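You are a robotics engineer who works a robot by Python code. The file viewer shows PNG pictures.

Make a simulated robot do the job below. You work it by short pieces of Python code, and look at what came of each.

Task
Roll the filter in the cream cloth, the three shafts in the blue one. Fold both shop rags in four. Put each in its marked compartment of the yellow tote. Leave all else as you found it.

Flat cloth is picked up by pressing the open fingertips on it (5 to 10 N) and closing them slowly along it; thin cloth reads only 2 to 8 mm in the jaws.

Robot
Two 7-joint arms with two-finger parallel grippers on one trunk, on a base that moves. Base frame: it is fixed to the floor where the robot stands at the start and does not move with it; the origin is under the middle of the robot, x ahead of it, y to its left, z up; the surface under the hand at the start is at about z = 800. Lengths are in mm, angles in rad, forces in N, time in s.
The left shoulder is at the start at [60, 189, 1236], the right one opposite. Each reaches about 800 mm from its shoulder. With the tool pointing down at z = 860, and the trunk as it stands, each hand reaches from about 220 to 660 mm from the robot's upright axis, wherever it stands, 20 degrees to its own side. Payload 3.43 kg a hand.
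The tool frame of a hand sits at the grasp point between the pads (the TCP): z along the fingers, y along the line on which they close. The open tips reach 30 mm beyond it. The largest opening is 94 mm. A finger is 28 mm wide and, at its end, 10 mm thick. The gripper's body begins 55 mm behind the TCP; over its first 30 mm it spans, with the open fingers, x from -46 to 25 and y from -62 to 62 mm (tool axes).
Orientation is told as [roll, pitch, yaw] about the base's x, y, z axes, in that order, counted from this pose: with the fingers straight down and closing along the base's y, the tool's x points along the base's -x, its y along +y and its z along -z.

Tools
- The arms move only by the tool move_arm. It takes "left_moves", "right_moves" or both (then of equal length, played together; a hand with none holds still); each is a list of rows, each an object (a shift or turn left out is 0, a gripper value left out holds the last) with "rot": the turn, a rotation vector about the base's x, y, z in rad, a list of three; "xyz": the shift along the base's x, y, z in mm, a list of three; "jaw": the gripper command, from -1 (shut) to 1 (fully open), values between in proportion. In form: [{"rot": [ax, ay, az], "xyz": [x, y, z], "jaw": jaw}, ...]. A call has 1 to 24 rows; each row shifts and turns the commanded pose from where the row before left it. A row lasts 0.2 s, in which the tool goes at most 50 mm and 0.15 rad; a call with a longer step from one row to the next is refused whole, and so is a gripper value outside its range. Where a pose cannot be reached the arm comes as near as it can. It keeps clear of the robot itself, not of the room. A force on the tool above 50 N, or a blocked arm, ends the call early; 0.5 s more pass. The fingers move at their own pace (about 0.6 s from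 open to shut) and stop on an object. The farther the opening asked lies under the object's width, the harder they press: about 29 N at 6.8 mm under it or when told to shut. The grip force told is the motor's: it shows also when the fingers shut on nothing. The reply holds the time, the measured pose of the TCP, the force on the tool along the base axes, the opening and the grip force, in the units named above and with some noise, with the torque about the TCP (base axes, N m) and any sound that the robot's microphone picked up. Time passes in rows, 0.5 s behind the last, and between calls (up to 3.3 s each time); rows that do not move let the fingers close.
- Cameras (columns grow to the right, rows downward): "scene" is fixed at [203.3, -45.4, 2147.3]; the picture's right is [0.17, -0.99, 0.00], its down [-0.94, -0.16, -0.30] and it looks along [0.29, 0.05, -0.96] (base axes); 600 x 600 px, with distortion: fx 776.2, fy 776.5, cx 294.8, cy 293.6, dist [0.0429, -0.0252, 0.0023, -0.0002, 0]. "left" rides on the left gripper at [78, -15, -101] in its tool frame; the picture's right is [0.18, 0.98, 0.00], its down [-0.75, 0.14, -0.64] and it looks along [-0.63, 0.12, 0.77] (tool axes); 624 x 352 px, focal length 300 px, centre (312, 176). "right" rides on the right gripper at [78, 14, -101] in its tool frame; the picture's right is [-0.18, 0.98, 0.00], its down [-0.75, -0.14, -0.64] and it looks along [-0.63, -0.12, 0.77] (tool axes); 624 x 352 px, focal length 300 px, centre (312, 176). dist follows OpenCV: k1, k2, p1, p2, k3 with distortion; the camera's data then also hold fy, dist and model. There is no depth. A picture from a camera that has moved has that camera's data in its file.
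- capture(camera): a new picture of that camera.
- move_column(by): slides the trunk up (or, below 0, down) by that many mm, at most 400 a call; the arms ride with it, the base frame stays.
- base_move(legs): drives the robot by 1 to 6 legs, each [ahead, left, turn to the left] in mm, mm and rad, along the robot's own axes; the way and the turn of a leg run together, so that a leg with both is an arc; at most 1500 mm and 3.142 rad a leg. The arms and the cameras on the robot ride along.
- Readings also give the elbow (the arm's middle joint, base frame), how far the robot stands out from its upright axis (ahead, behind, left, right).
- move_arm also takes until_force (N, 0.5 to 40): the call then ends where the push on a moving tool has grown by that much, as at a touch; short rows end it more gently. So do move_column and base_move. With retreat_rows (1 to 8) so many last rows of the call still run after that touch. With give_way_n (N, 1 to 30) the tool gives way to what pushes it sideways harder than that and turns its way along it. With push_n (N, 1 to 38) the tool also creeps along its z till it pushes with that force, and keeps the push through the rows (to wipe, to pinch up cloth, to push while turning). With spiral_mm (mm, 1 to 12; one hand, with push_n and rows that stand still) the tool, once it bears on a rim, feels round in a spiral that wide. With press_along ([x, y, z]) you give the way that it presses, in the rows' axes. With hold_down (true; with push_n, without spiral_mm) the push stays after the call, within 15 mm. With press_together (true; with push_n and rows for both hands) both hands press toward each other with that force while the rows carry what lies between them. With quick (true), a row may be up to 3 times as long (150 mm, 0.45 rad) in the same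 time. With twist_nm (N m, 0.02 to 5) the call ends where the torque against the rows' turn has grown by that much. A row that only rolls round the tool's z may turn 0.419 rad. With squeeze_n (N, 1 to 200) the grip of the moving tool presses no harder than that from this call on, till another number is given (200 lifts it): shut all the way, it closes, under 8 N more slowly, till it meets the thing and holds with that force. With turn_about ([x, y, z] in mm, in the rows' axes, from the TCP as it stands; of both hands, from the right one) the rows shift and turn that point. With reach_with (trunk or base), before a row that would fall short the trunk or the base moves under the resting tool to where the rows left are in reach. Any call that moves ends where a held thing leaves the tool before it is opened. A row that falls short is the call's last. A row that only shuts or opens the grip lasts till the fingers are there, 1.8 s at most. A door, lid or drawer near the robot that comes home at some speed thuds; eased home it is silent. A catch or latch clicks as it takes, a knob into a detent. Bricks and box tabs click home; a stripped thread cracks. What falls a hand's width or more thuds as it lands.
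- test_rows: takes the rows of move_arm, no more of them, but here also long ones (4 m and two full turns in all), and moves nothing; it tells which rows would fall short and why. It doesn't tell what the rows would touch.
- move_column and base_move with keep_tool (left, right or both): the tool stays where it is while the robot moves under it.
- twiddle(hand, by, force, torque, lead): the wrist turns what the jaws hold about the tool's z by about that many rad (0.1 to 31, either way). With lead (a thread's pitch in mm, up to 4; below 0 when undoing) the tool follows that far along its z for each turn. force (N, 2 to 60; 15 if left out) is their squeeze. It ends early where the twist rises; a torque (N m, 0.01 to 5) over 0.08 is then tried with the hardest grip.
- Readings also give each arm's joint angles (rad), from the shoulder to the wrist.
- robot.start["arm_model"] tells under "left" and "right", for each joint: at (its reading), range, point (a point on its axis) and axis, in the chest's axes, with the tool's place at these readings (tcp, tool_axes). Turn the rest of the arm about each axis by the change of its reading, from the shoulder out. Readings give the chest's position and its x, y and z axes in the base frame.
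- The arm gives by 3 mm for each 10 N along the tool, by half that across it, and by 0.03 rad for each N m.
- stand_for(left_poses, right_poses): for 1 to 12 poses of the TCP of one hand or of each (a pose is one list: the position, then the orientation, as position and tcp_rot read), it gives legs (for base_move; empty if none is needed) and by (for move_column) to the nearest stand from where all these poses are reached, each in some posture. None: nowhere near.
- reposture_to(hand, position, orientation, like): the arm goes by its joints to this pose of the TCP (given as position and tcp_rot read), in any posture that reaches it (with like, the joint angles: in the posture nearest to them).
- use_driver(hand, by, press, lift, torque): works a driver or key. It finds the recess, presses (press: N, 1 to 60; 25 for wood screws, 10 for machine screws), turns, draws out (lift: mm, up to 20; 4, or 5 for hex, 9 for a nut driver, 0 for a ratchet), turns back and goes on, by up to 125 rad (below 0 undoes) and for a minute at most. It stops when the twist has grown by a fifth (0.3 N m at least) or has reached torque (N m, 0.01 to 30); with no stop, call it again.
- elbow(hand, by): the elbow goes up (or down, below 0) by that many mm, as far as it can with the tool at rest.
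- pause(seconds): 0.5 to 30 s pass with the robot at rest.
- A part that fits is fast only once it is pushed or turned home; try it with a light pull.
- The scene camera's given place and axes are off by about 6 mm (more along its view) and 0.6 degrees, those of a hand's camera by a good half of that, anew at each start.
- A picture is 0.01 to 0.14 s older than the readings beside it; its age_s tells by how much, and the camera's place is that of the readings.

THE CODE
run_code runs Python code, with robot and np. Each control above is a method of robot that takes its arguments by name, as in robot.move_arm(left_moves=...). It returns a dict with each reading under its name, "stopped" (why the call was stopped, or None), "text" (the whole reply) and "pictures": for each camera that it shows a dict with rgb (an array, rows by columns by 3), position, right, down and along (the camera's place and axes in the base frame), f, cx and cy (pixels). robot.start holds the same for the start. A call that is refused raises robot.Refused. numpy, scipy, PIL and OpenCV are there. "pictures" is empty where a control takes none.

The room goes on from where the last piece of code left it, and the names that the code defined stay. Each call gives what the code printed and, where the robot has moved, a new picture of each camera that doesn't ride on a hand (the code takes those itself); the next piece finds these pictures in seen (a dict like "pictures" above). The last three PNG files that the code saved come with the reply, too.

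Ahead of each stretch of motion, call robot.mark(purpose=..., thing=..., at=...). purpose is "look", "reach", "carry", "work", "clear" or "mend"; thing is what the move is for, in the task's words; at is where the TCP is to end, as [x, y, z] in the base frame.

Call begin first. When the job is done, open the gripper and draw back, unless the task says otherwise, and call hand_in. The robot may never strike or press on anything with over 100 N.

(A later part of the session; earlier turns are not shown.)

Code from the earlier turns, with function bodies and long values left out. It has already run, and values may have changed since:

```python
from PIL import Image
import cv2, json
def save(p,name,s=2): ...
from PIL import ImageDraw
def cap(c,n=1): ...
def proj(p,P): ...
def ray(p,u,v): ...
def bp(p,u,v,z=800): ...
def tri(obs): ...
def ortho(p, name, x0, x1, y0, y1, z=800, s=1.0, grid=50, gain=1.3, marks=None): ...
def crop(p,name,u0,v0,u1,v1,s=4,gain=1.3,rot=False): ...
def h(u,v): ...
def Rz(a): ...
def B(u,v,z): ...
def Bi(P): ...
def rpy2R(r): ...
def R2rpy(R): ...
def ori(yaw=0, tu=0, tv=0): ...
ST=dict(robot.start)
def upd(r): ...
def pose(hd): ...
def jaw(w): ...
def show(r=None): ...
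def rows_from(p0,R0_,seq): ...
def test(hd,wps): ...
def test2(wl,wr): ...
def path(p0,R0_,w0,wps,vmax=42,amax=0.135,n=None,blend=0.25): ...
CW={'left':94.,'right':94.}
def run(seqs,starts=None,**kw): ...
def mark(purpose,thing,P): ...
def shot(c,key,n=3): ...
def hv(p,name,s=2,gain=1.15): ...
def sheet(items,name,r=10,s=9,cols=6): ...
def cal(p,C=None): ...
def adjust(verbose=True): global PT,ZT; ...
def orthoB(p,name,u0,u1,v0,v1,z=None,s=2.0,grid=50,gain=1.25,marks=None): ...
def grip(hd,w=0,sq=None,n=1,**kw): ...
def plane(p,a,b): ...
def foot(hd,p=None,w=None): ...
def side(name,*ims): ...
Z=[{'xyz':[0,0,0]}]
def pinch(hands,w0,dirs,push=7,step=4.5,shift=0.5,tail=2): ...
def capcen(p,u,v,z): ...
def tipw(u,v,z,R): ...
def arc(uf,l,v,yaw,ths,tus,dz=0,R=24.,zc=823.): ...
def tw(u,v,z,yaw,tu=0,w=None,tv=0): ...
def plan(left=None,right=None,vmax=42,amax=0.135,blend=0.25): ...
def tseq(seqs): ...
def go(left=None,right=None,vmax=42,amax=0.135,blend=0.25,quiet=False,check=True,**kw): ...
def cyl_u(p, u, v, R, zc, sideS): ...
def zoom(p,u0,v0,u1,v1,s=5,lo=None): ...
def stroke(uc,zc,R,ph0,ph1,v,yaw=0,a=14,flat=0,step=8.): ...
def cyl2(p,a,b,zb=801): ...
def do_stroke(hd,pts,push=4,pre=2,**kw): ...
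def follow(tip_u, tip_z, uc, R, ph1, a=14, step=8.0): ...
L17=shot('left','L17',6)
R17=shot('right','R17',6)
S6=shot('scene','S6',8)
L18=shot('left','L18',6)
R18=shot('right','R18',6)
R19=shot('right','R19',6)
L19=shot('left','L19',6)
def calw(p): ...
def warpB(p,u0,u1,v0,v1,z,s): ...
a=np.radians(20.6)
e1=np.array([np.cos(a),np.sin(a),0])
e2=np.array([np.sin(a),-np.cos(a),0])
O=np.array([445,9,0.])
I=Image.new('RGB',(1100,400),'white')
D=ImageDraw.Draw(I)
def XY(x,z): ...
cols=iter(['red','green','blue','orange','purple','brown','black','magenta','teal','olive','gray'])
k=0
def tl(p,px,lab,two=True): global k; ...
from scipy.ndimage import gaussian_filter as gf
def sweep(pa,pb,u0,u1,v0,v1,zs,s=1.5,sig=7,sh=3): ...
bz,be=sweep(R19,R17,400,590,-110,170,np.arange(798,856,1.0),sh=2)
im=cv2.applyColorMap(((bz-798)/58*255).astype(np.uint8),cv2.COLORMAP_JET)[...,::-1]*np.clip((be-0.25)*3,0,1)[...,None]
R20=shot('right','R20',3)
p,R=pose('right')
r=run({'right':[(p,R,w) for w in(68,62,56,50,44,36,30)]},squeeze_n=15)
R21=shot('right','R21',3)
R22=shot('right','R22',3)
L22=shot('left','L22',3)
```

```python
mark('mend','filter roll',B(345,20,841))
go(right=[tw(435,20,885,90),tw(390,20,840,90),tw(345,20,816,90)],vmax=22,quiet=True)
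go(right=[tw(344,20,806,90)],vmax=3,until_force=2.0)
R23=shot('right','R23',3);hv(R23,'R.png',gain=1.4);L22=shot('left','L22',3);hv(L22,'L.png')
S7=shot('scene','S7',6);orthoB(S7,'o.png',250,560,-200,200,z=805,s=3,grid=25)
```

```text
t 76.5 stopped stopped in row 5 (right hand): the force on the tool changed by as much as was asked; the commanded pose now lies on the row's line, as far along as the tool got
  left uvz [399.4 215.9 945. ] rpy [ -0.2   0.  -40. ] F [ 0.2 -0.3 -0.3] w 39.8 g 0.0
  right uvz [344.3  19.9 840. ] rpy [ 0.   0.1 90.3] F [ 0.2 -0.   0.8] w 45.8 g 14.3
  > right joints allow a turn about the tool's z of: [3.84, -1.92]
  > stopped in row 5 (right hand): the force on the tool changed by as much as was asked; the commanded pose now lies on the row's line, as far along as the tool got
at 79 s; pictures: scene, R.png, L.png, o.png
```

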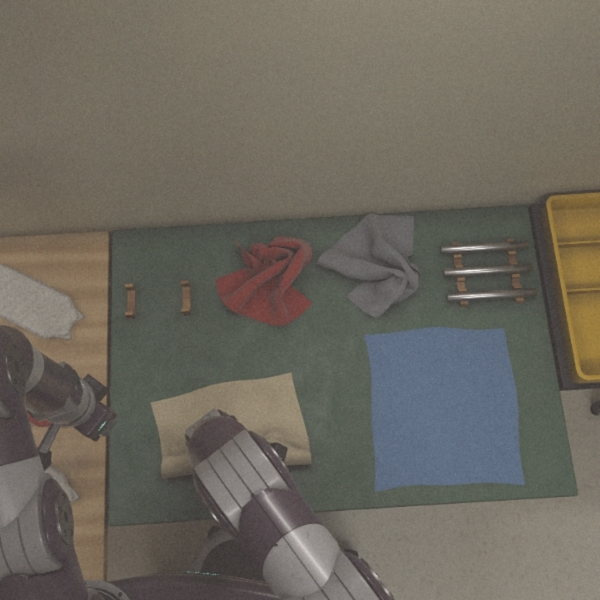

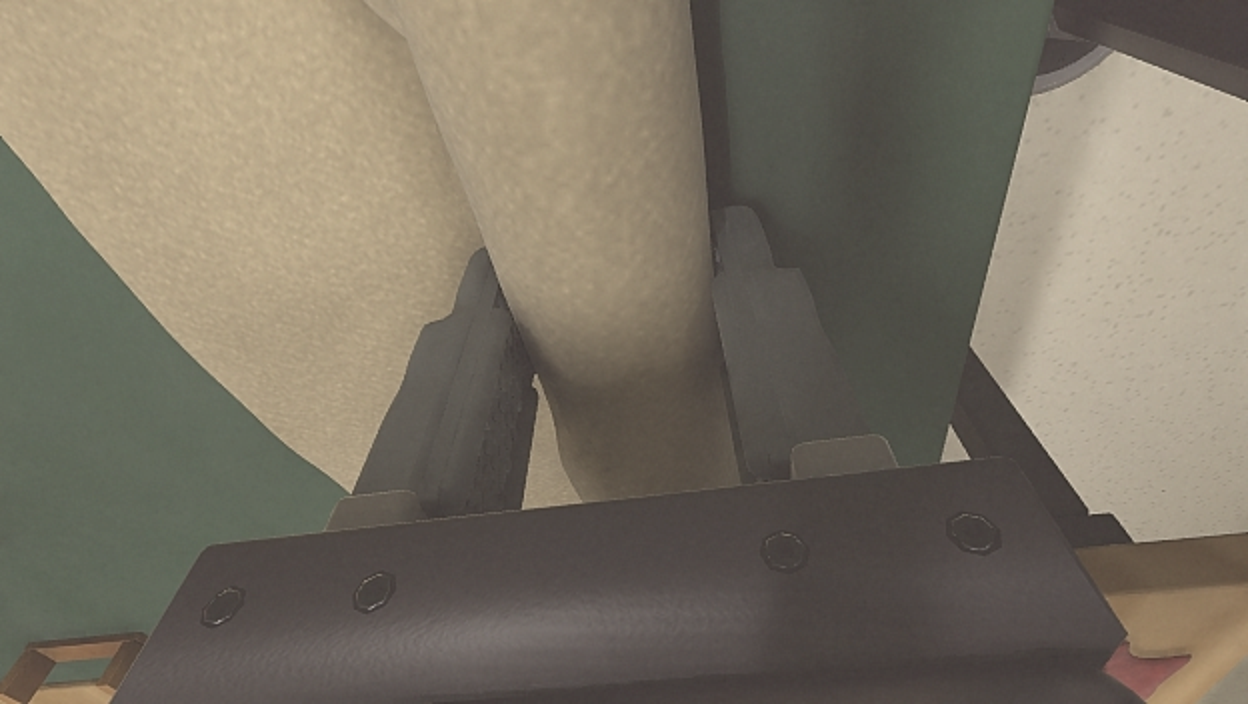

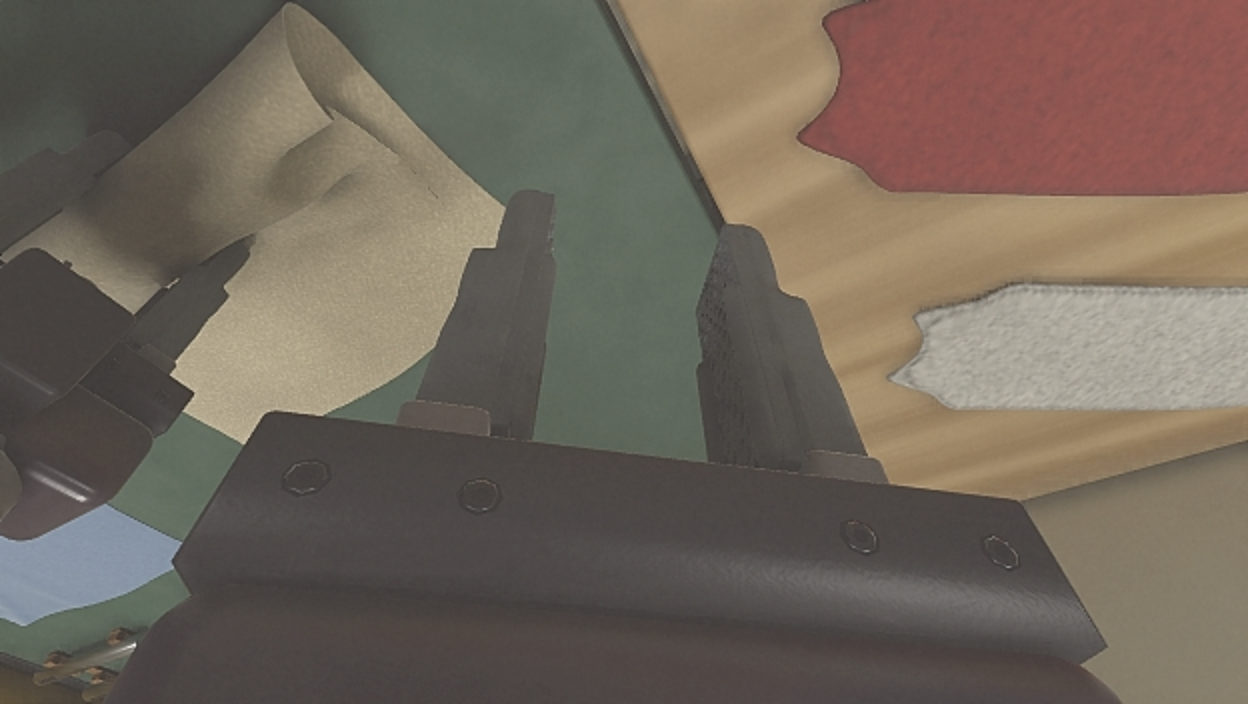

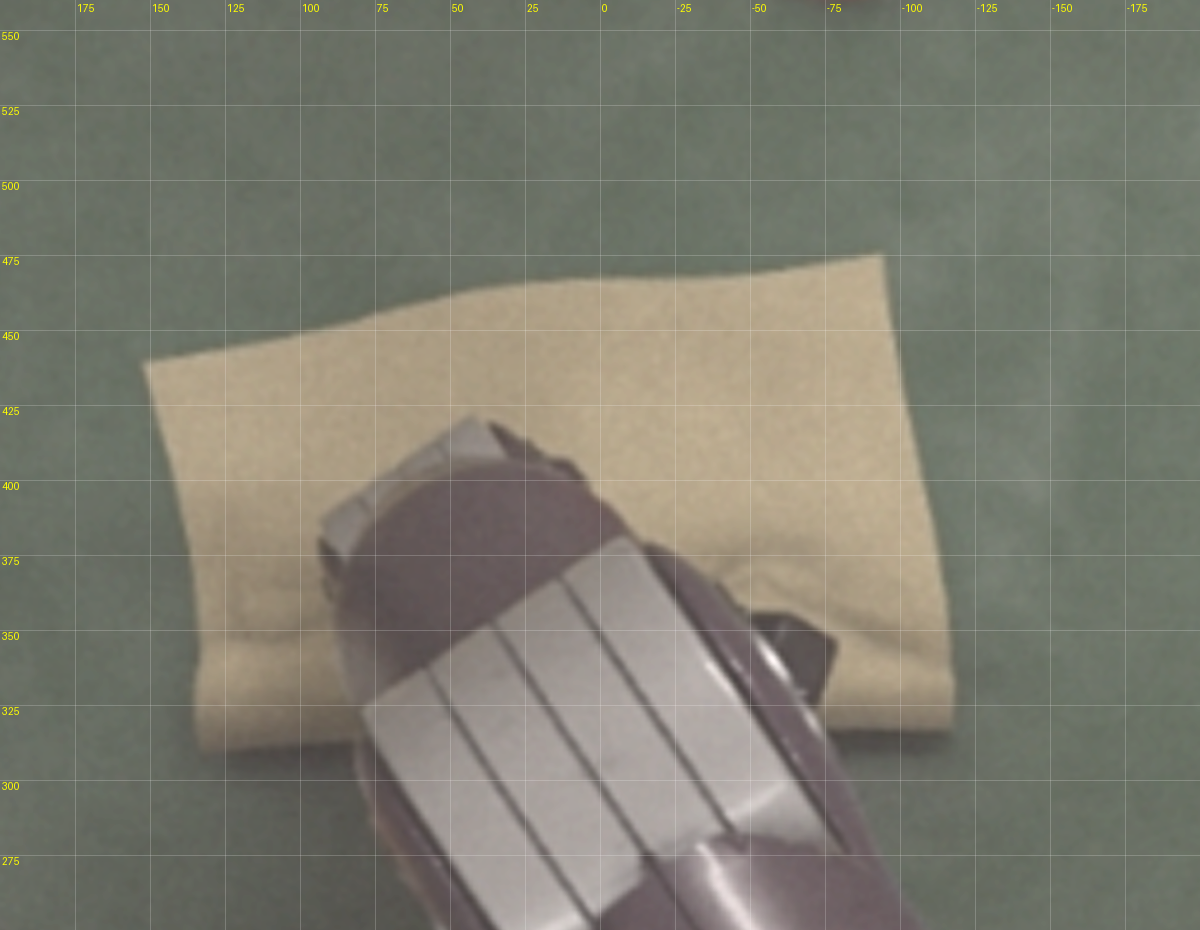

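```python
CW['right']=46
p,R=pose('right')
grip('right',62,200)
wr=[tw(344,20,858,90,0,66),tw(365,-25,872,40,0,30,tv=10),tw(372,-30,866,0,0,4,tv=14)]
wl=[tw(380,190,905,-25,0,20,tv=-10),tw(335,110,885,0,0,4,tv=-20),tw(321,62,858,0,0,4,tv=-22)]
sq=plan(left=wl,right=wr,vmax=25);print(tseq(sq))
for (a,Qa,_),(b,Qb,_) in zip(sq['left'],sq['right']): print(Bi(a).round(),Bi(b).round())
```

```text
t 82.6 stopped None
  left uvz [399.4 215.9 945.1] rpy [ -0.2   0.  -40. ] F [ 0.1 -0.2 -0.4] w 39.8 g 0.1
  right uvz [344.4  19.5 840.1] rpy [ 0.   0.1 89.7] F [0.3 0.2 0.7] w 61.9 g 0.1
  > right joints allow a turn about the tool's z of: [3.84, -1.92]
every row is in reach
[397. 213. 944.] [344.  20. 852.]
[392. 208. 941.] [344.  19. 875.]
[387. 203. 938.] [346.  15. 888.]
[382. 196. 936.] [349.   9. 891.]
[376. 187. 933.] [352.   1. 893.]
[369. 177. 929.] [355.  -6. 895.]
[362. 165. 926.] [358. -14. 897.]
[354. 152. 922.] [361. -21. 899.]
[347. 140. 919.] [364. -28. 901.]
[340. 128. 915.] [366. -31. 901.]
[335. 116. 910.] [367. -33. 899.]
[330. 104. 903.] [369. -34. 898.]
[326.  92. 896.] [370. -35. 897.]
[323.  79. 889.] [371. -37. 896.]
[321.  73. 886.] [372. -37. 895.]
at 83 s; pictures: scene
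```

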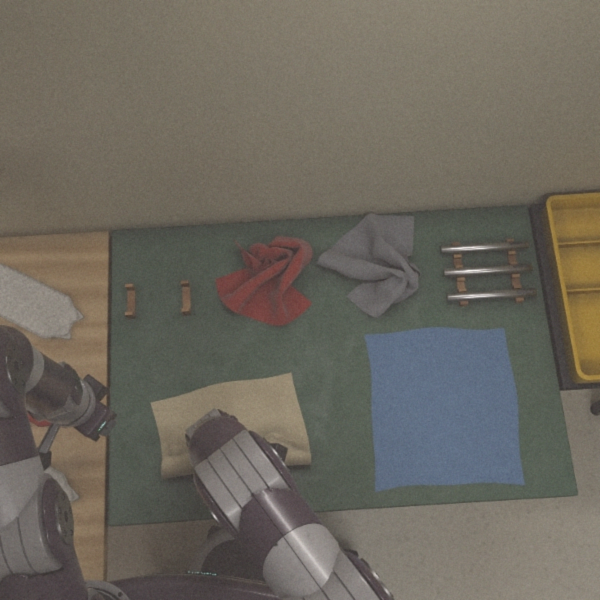

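```python
mark('reach','filter roll',wl[-1][0])
go(left=wl,right=wr,vmax=25)
print(ST['left_joint angles'],ST['right_joint angles'])
R24=shot('right','R24',3);hv(R24,'R.png',gain=1.4);L24=shot('left','L24',3);hv(L24,'L.png')
```

```text
t 86.0 stopped None
  left uvz [320.2  72.2 885.5] rpy [-21.7   0.1   0.1] F [-0.9  0.1  0.8] w 5.7 g 0.0
  right uvz [372.2 -37.6 895.1] rpy [13.8 -0.1 -0.2] F [ 0.1 -0.   0.3] w 5.7 g 0.1
  > left joints allow a turn about the tool's z of: [1.571, -5.411]
  > right joints allow a turn about the tool's z of: [3.84, -2.967]
[0.133, 0.201, 1.435, 1.524, 1.716, 0.38, -1.614] [-0.538, 0.719, 0.7, 1.45, 0.876, 0.3, -0.541]
at 86 s; pictures: scene, R.png, L.png
```

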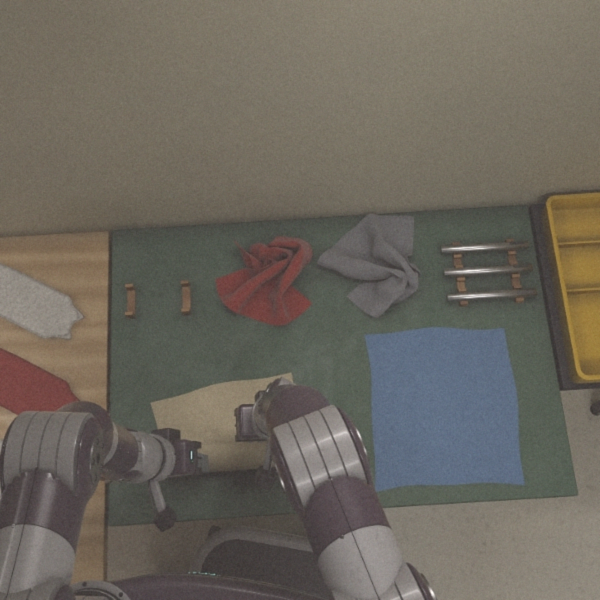

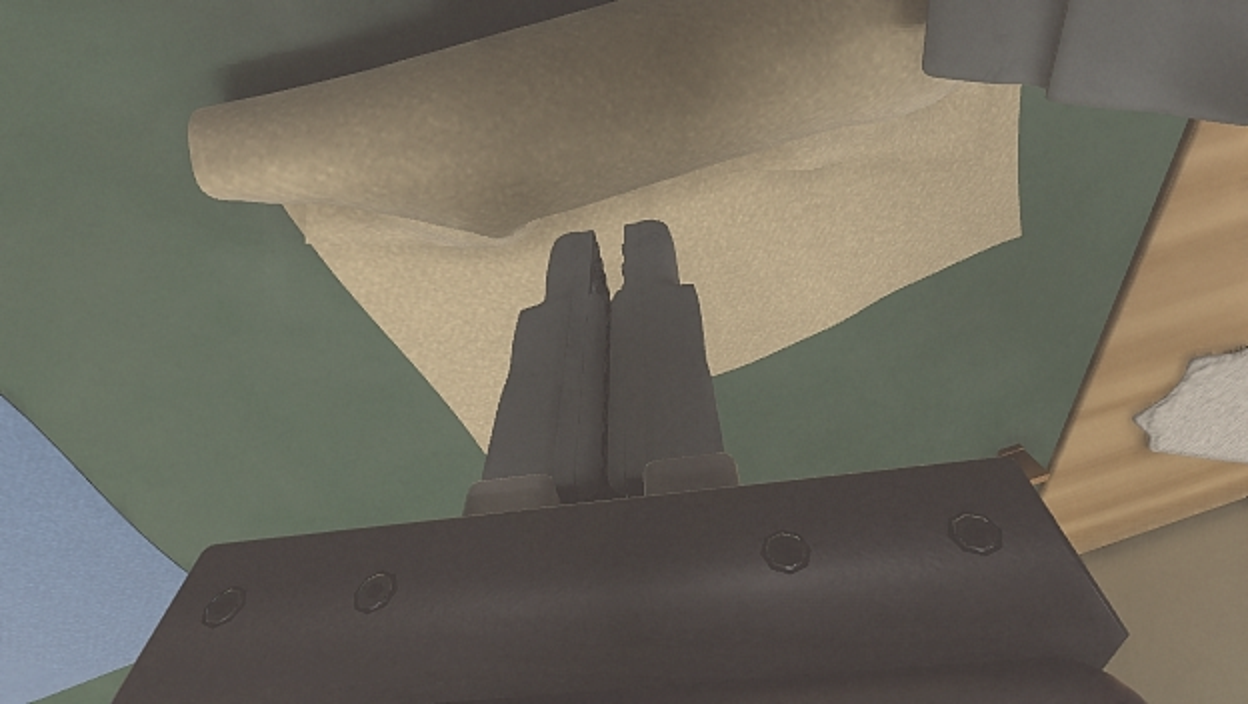

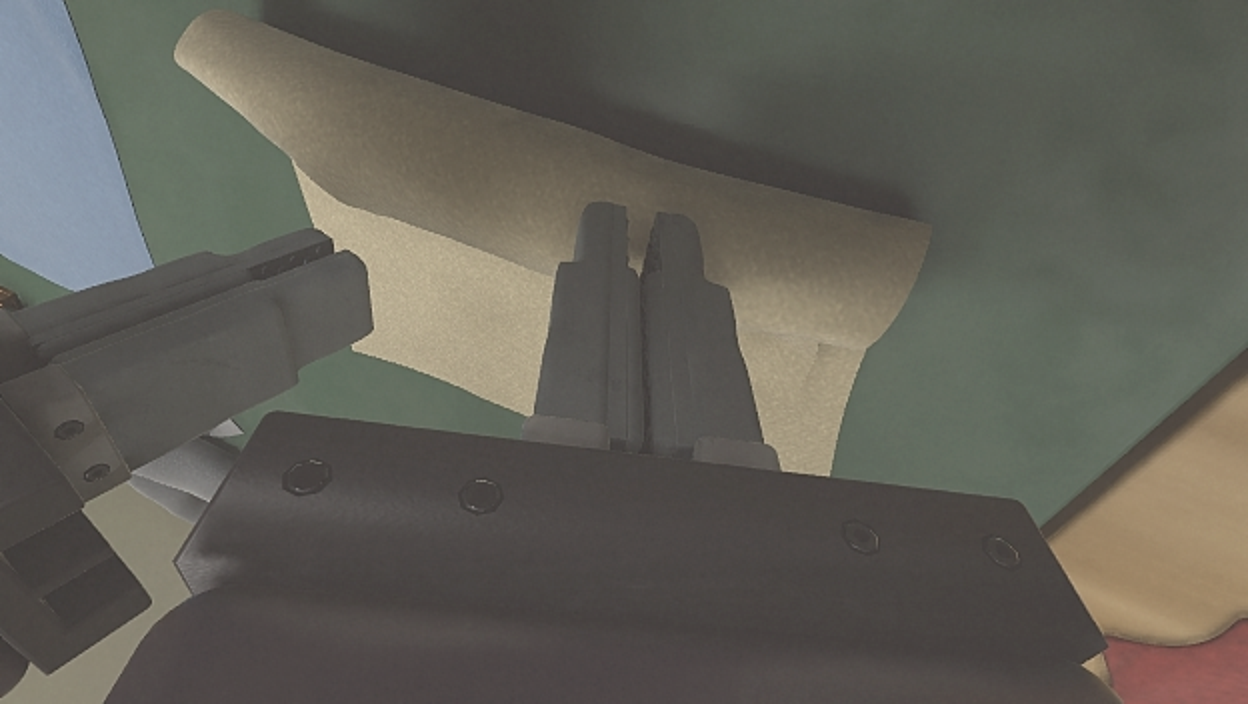

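```python
def edge_scan(p,col,r0,r1):
    # strongest warm/cool transition along a column (2x coords in, 2x coords out)
    im=p['rgb'].astype(float);g=gf(im[...,0]-im[...,1],0.8)[:,col//2-1:col//2+2].mean(1)
    d=np.abs(np.gradient(g))[r0//2:r1//2];i=d.argmax();w=d[max(0,i-2):i+3];k=np.arange(max(0,i-2),max(0,i-2)+len(w))
    return col,2*((w*k).sum()/w.sum()+r0//2)+0.5
for c in(350,450,550,600,650,700,800): print('L',cyl_u(L24,*edge_scan(L24,c,10,215),23.3,823,1))
for c in(300,400,500,560): print('R',cyl_u(R24,*edge_scan(R24,c,4,120),23.3,824.2,1))
for x in((400,219),(500,258)): print('Lf',cyl_u(L24,*x,23.3,823,-1))
for x in((560,213),(650,186),(750,153),(850,122)): print('Rf',cyl_u(R24,*x,23.3,824.2,-1))
bz,be=sweep(L24,R24,290,420,-130,150,np.arange(815,852,1.0),sh=2)
im=cv2.applyColorMap(((bz-815)/37*255).astype(np.uint8),cv2.COLORMAP_JET)[...,::-1]*np.clip((be-0.2)*3,0,1)[...,None]
Image.fromarray(im.astype(np.uint8)).resize((1120,520)).save('d.png')
```

```text
L (np.float64(393.2), np.float64(-58.0))
L (np.float64(326.7), np.float64(-15.0))
L (np.float64(303.8), np.float64(16.0))
L (np.float64(352.5), np.float64(39.0))
L (np.float64(319.8), np.float64(48.0))
L (np.float64(320.2), np.float64(63.0))
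L (np.float64(319.6), np.float64(91.0))
R (np.float64(337.0), np.float64(-86.0))
R (np.float64(343.9), np.float64(-65.0))
R (np.float64(343.5), np.float64(-40.0))
R (np.float64(343.6), np.float64(-25.0))
Lf (np.float64(332.0), np.float64(-36.0))
Lf (np.float64(331.8), np.float64(6.0))
Rf (np.float64(344.2), np.float64(-37.0))
Rf (np.float64(343.6), np.float64(-9.0))
Rf (np.float64(342.0), np.float64(23.0))
Rf (np.float64(341.0), np.float64(56.0))
at 86 s; pictures: d.png
```

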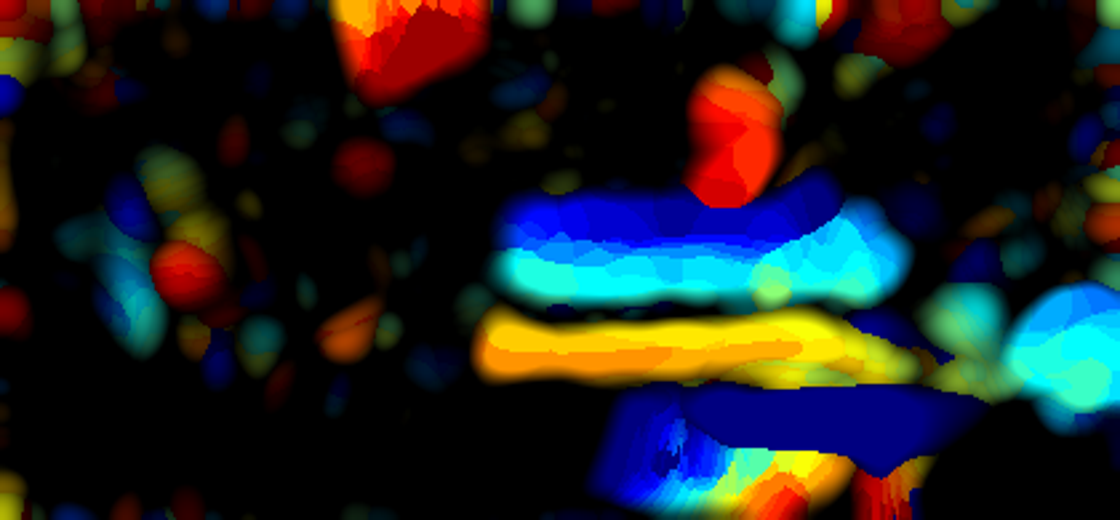

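```python
for x in((450,90),(550,120),(650,154),(750,182)): print('L',cyl_u(L24,*x,23.3,823,1))
def tip(hd):
    p,R=pose(hd);return Bi(p+R[:,2]*30)
go(left=[tw(320,60,850,0,0,None,tv=-22)],vmax=8,quiet=True)
pts=follow(320,849,332,23.3,33);print(pts.round(1))
mark('work','filter roll',tw(pts[-1,0],60,pts[-1,1],0,tv=-22)[0])
do_stroke('left',pts,push=4,pre=3);print(tip('left'))
R25=shot('right','R25',3);hv(R25,'R.png',gain=1.4);L25=shot('left','L25',3);hv(L25,'L.png')
```

```text
L (np.float64(334.0), np.float64(-15.0))
L (np.float64(332.6), np.float64(19.0))
L (np.float64(332.4), np.float64(51.0))
L (np.float64(330.6), np.float64(80.0))
[[320.  849. ]
 [327.8 849. ]
 [335.7 849. ]
 [343.5 849. ]
 [351.4 849. ]
 [359.2 849. ]
 [367.1 849. ]
 [374.9 848.9]
 [382.8 848.4]
 [390.5 847.1]
 [398.1 845.2]]
t 89.8 stopped None
  left uvz [397.8  70.6 872.1] rpy [-22.3   0.   -0.4] F [-0.9 -0.3  1.7] w 5.7 g 0.1
  right uvz [372.2 -37.3 895.1] rpy [13.8 -0.1  0.1] F [ 0.2 -0.   0.4] w 5.7 g 0.1
  > left joints allow a turn about the tool's z of: [2.094, -4.887]
[397.75622437  59.22408495 844.34133643]
at 90 s; pictures: scene, R.png, L.png
```

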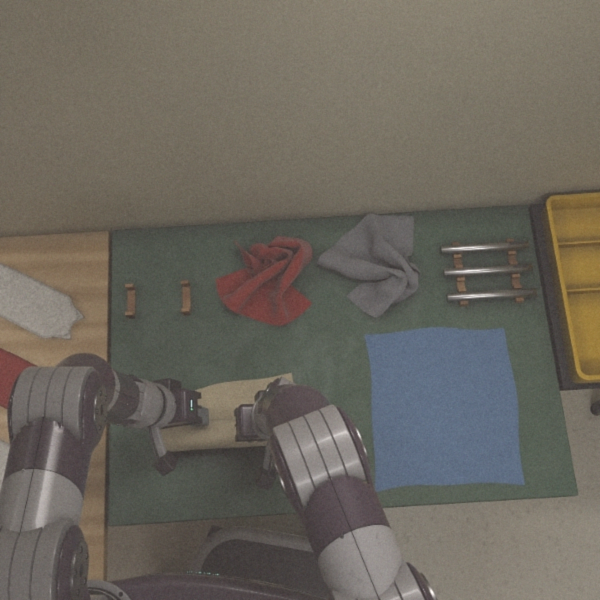

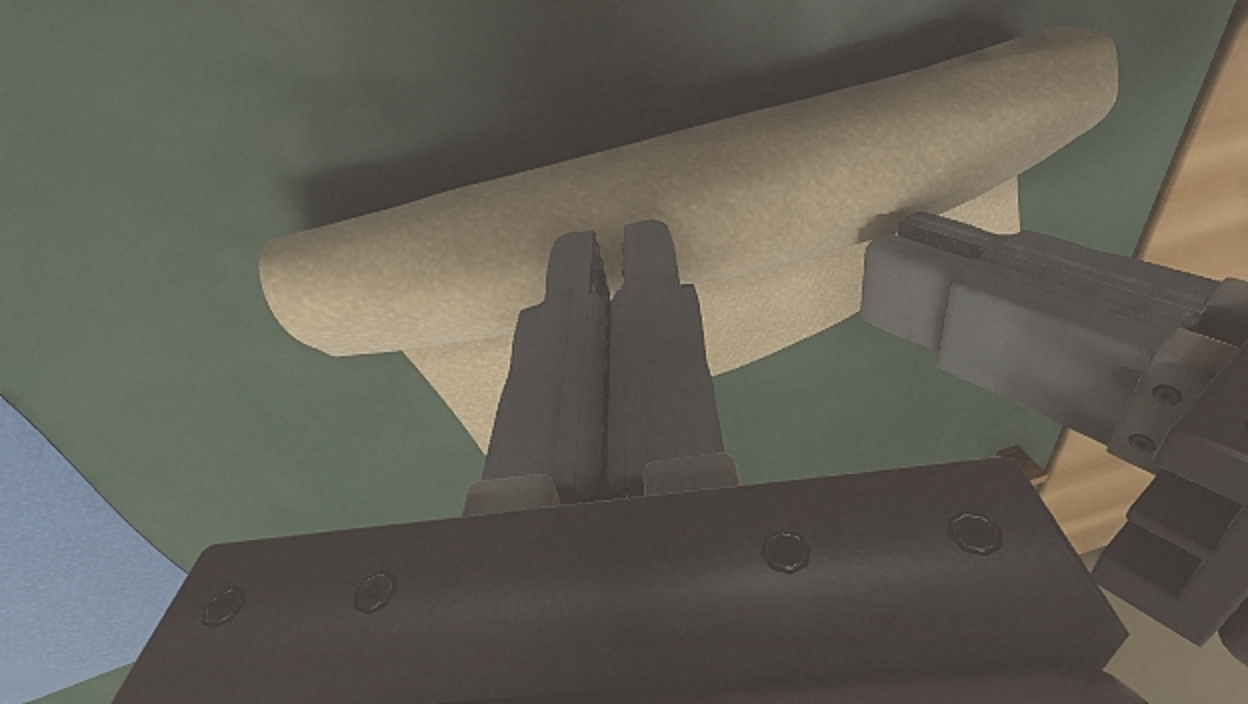

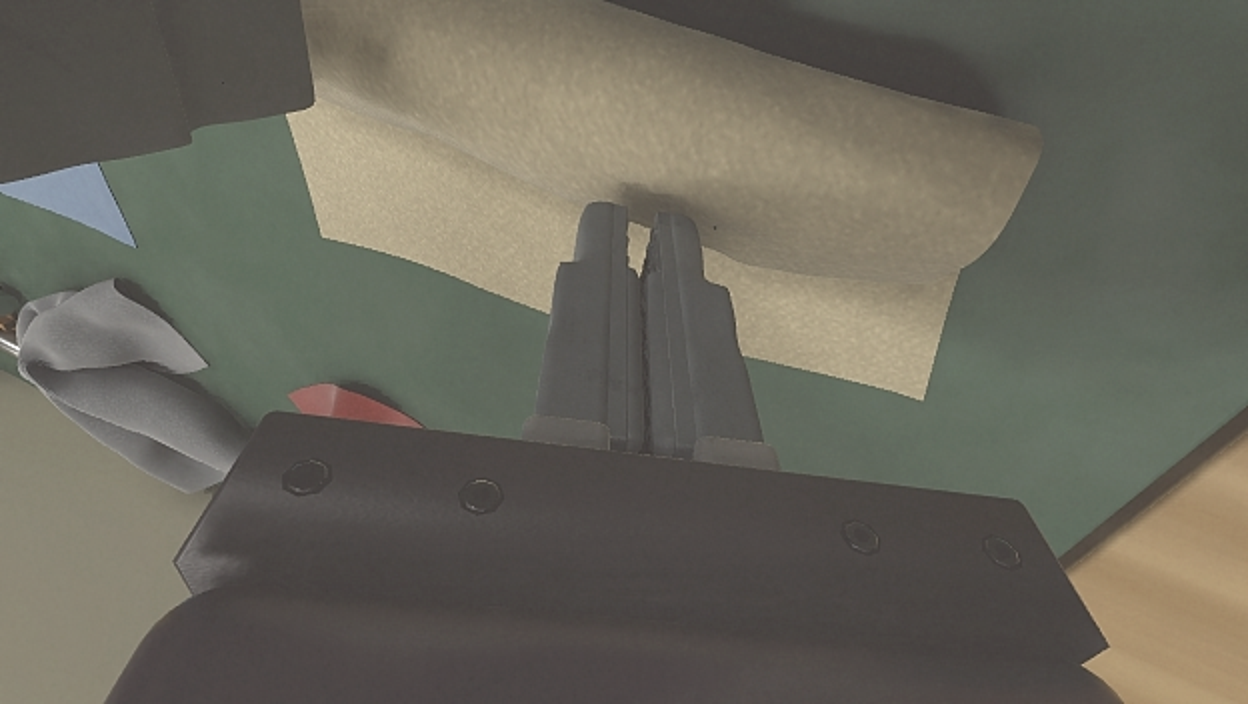

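```python
print([cyl_u(R25,*x,23.3,824.2,1) for x in((500,179),(600,153),(700,125))],[cyl_u(R25,*x,23.3,824.2,-1) for x in((720,279),(830,249))],[cyl_u(L25,*x,23.3,823,1) for x in((700,28),(850,78))])
uc=np.mean([cyl_u(R25,*x,23.3,824.2,1)[0] for x in((500,179),(600,153))]);print(uc)
mark('work','filter roll',tw(uc-12,-28,849,0,tv=14)[0])
go(right=[tw(uc-12,-28,851,0,0,None,tv=14)],vmax=9,quiet=True)
r=upd(robot.move_arm(right_moves=Z*4,push_n=4));show(r);print(tip('right'))
```

```text
[(np.float64(380.1), np.float64(-51.0)), (np.float64(380.3), np.float64(-22.0)), (np.float64(379.9), np.float64(8.0))] [(np.float64(380.4), np.float64(10.0)), (np.float64(381.1), np.float64(51.0))] [(np.float64(372.2), np.float64(58.0)), (np.float64(373.3), np.float64(93.0))]
380.20000000000005
t 91.6 stopped None
  left uvz [398.2  70.5 871.9] rpy [-22.3  -0.1  -0.4] F [-1.  -0.3  1.1] w 5.7 g 0.0
  right uvz [367.7 -34.7 878.8] rpy [13.7 -0.2 -0. ] F [ 0.4 -1.1  3.9] w 5.7 g 0.3
  > right joints allow a turn about the tool's z of: [4.014, -2.967]
[367.84044721 -27.57947991 849.65297742]
at 92 s; pictures: scene
```

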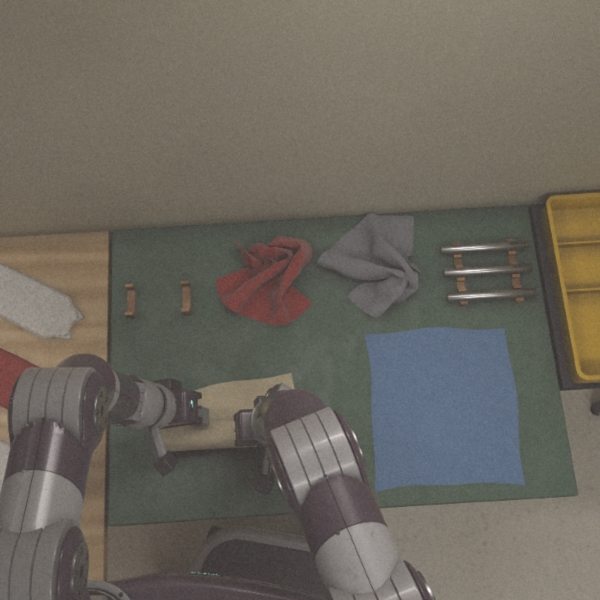

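```python
go(left=[tw(400,60,864,0,0,None,tv=-22)],vmax=12,quiet=True)
t=tip('right');pts=follow(t[0],t[2],uc,23.5,33);print(pts[[0,-1]])
mark('work','filter roll',tw(pts[-1,0],-28,pts[-1,1],0,tv=14)[0])
do_stroke('right',pts,push=4,pre=0);print(tip('right'))
R26=shot('right','R26',3);hv(R26,'R.png',gain=1.4);L26=shot('left','L26',3);hv(L26,'L.png')
```

```text
[[367.70817033 849.66706467]
 [447.02587534 845.87582301]]
t 94.9 stopped None
  left uvz [399.9  71.4 891.1] rpy [-22.    0.1   0.2] F [-1.  -0.2  0.5] w 5.7 g 0.1
  right uvz [446.5 -34.8 874.8] rpy [13.7  0.   0. ] F [ 0.1 -0.   0.9] w 5.7 g 0.0
  > right joints allow a turn about the tool's z of: [3.316, -2.793]
[446.54638672 -27.71872618 845.65274425]
at 95 s; pictures: scene, R.png, L.png
```

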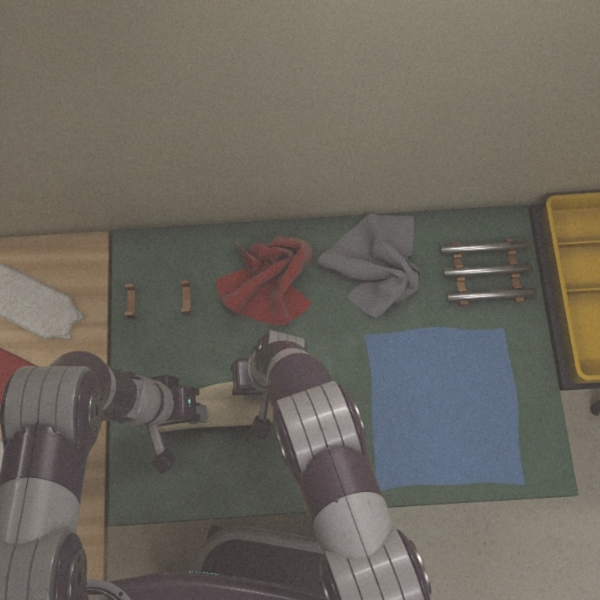

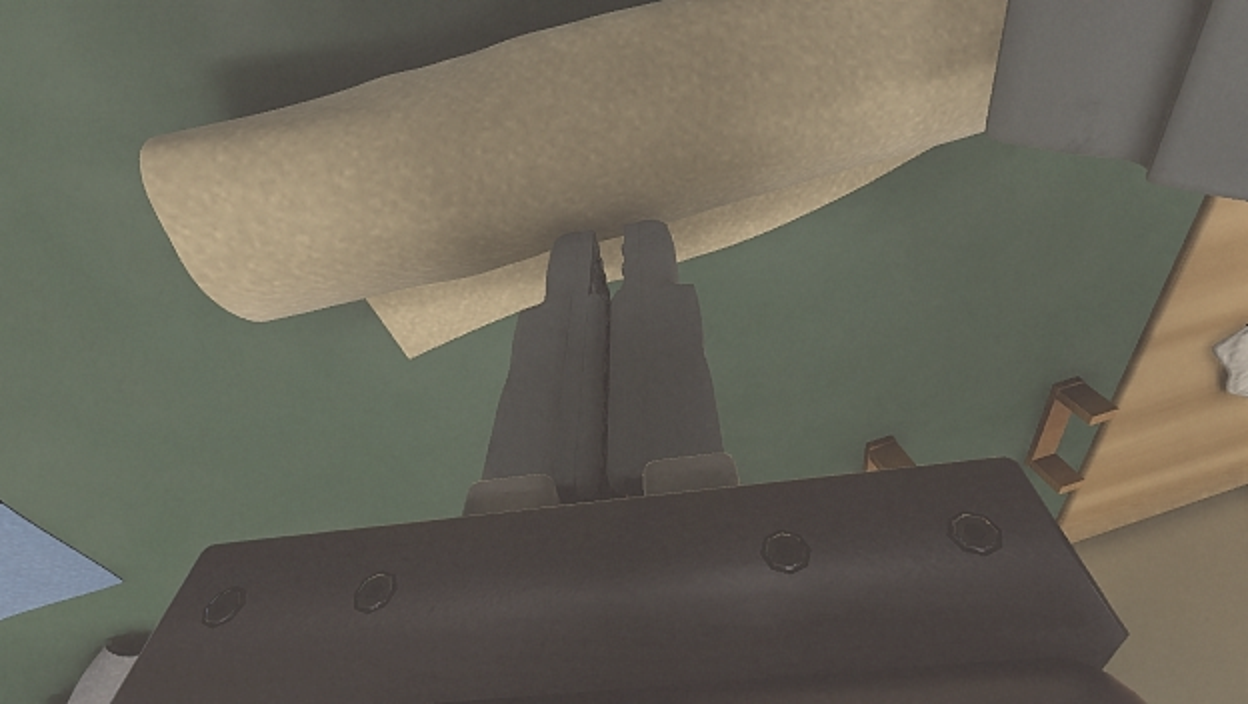

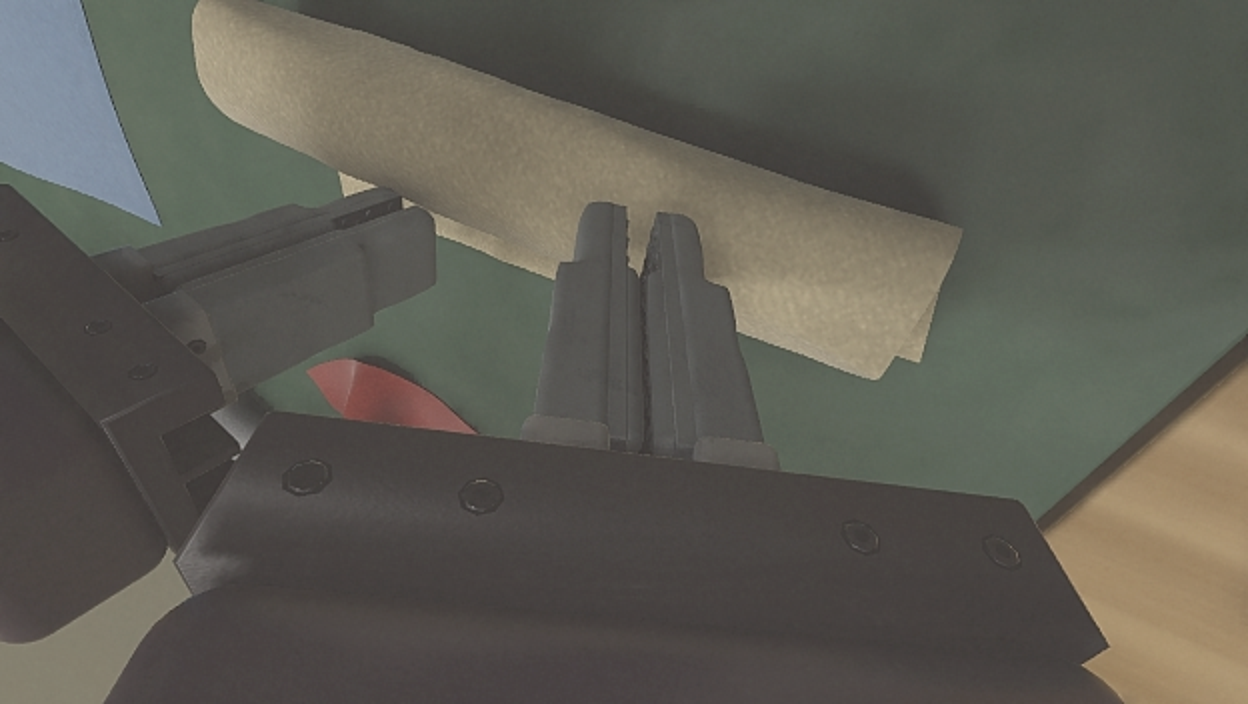

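```python
ll=[cyl_u(L26,*x,23.7,823.5,1) for x in((450,62),(600,114),(700,148))];print(ll,[cyl_u(L26,*x,23.7,823.5,-1) for x in((400,195),(500,243))],[cyl_u(R26,*x,23.7,824.6,1) for x in((400,72),(550,28))],[cyl_u(R26,*x,23.7,824.6,-1) for x in((500,266),(760,195))])
uc=np.mean([x[0] for x in ll[1:]]);print(uc)
mark('work','filter roll',tw(uc-12,60,849,0,tv=-22)[0])
go(left=[tw(uc-11.5,60,851.5,0,0,None,tv=-22)],vmax=9,quiet=True)
r=upd(robot.move_arm(left_moves=Z*4,push_n=4));show(r);print(tip('left'))
```

```text
[(np.float64(407.9), np.float64(-20.0)), (np.float64(408.1), np.float64(31.0)), (np.float64(408.1), np.float64(62.0))] [(np.float64(406.3), np.float64(-41.0)), (np.float64(409.6), np.float64(1.0))] [(np.float64(418.2), np.float64(-61.0)), (np.float64(416.9), np.float64(-28.0))] [(np.float64(418.4), np.float64(-55.0)), (np.float64(418.8), np.float64(19.0))]
408.1
t 97.1 stopped None
  left uvz [396.2  70.5 876.1] rpy [-22.    0.1   0.2] F [-0.9  0.   0.8] w 5.7 g 0.0
  right uvz [446.2 -34.5 875. ] rpy [13.7 -0.1  0. ] F [ 0.1 -0.   0.7] w 5.7 g 0.0
  > left joints allow a turn about the tool's z of: [2.094, -4.887]
[396.15274416  59.24849412 848.28484978]
at 97 s; pictures: scene
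```

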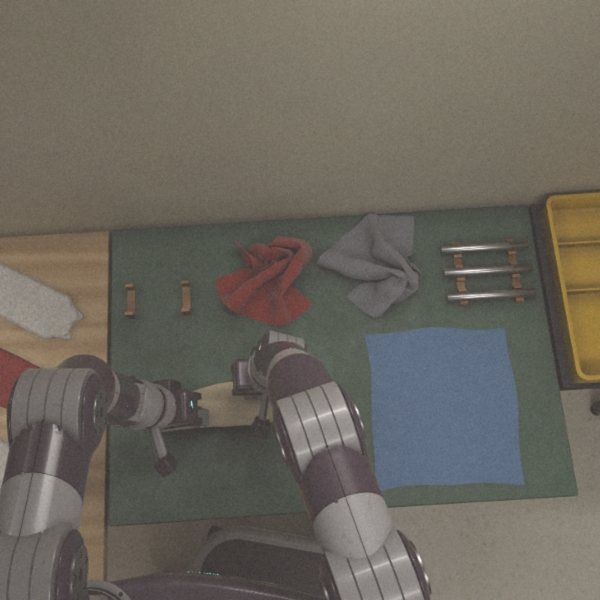

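```python
r=upd(robot.move_arm(left_moves=Z*3,push_n=4));show(r);print(tip('left'))
L27=shot('left','L27',3);hv(L27,'L.png');R27=shot('right','R27',3);hv(R27,'R.png',gain=1.4)
```

```text
t 98.2 stopped None
  left uvz [396.6  69.4 875.2] rpy [-22.    0.    0.2] F [-1.1  0.3  3.4] w 5.7 g 0.1
  right uvz [446.2 -34.5 875. ] rpy [13.7 -0.1  0. ] F [ 0.1 -0.   0.8] w 5.7 g 0.1
  > left joints allow a turn about the tool's z of: [2.094, -4.887]
[396.67983827  58.21059708 847.38479415]
at 99 s; pictures: scene, L.png, R.png
```

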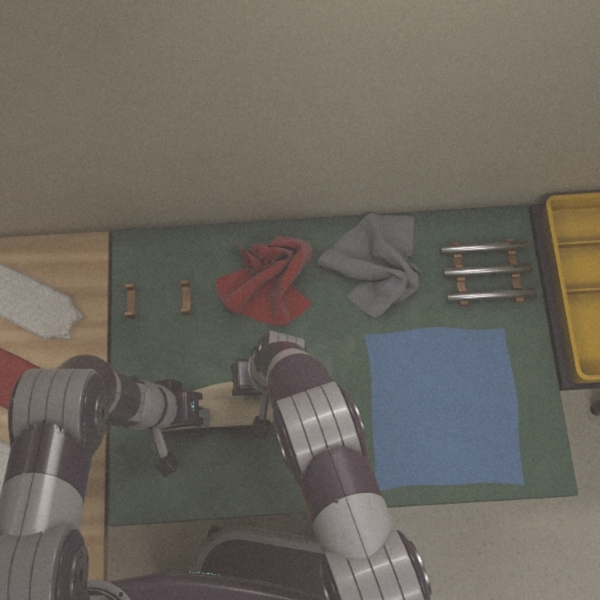

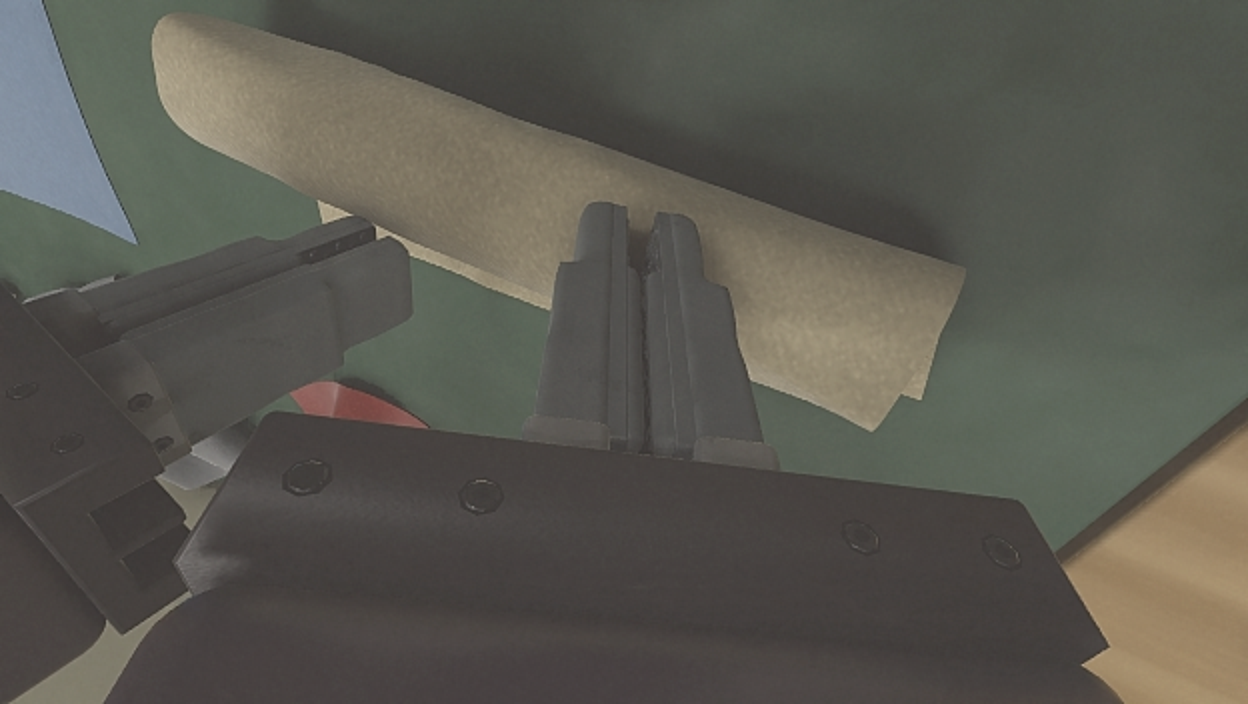

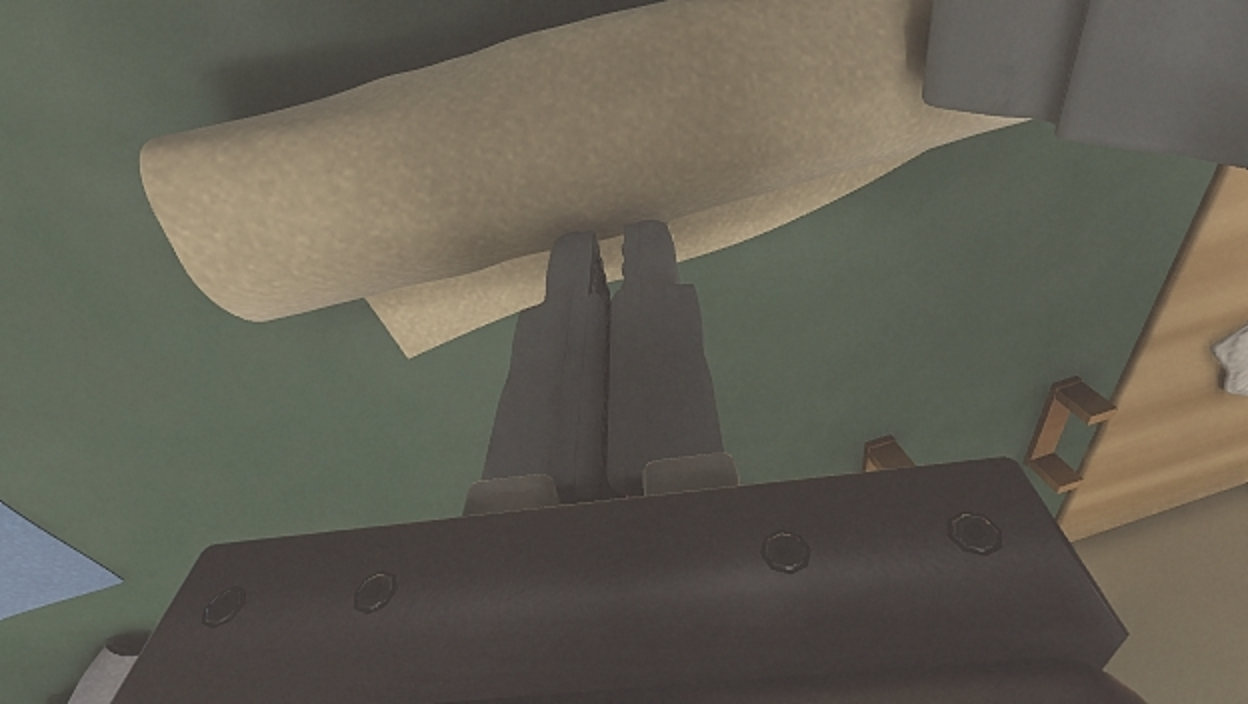

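```python
mark('reach','filter roll',tw(461,-3,815,90,tv=12)[0])
go(right=[tw(448,-32,866,0,0,10,tv=14),tw(460,-30,875,90,0,68,tv=12)],vmax=20,quiet=True)
t=tip('left');pts=follow(t[0],t[2],408.5,24,40);print(pts[[0,-1]])
mark('work','filter roll',tw(pts[-1,0],58,pts[-1,1],0,tv=-22)[0])
do_stroke('left',pts,push=4,pre=0);print(tip('left'))
R28=shot('right','R28',3);hv(R28,'R.png',gain=1.4);L28=shot('left','L28',3);hv(L28,'L.png')
```

```text
[[396.45717205 847.28484978]
 [480.7248914  841.66991641]]
t 105.5 stopped None
  left uvz [481.2  70.4 870.5] rpy [-22.    0.2   0.2] F [-0.7 -0.2  1.1] w 5.7 g 0.2
  right uvz [460.5 -36.  904.4] rpy [  0.1 -11.7  90.4] F [0.3 0.2 0.2] w 68.4 g 0.0
  > left joints allow a turn about the tool's z of: [2.443, -4.189]
[481.13889412  59.1723203  842.68491932]
at 106 s; pictures: scene, R.png, L.png
```

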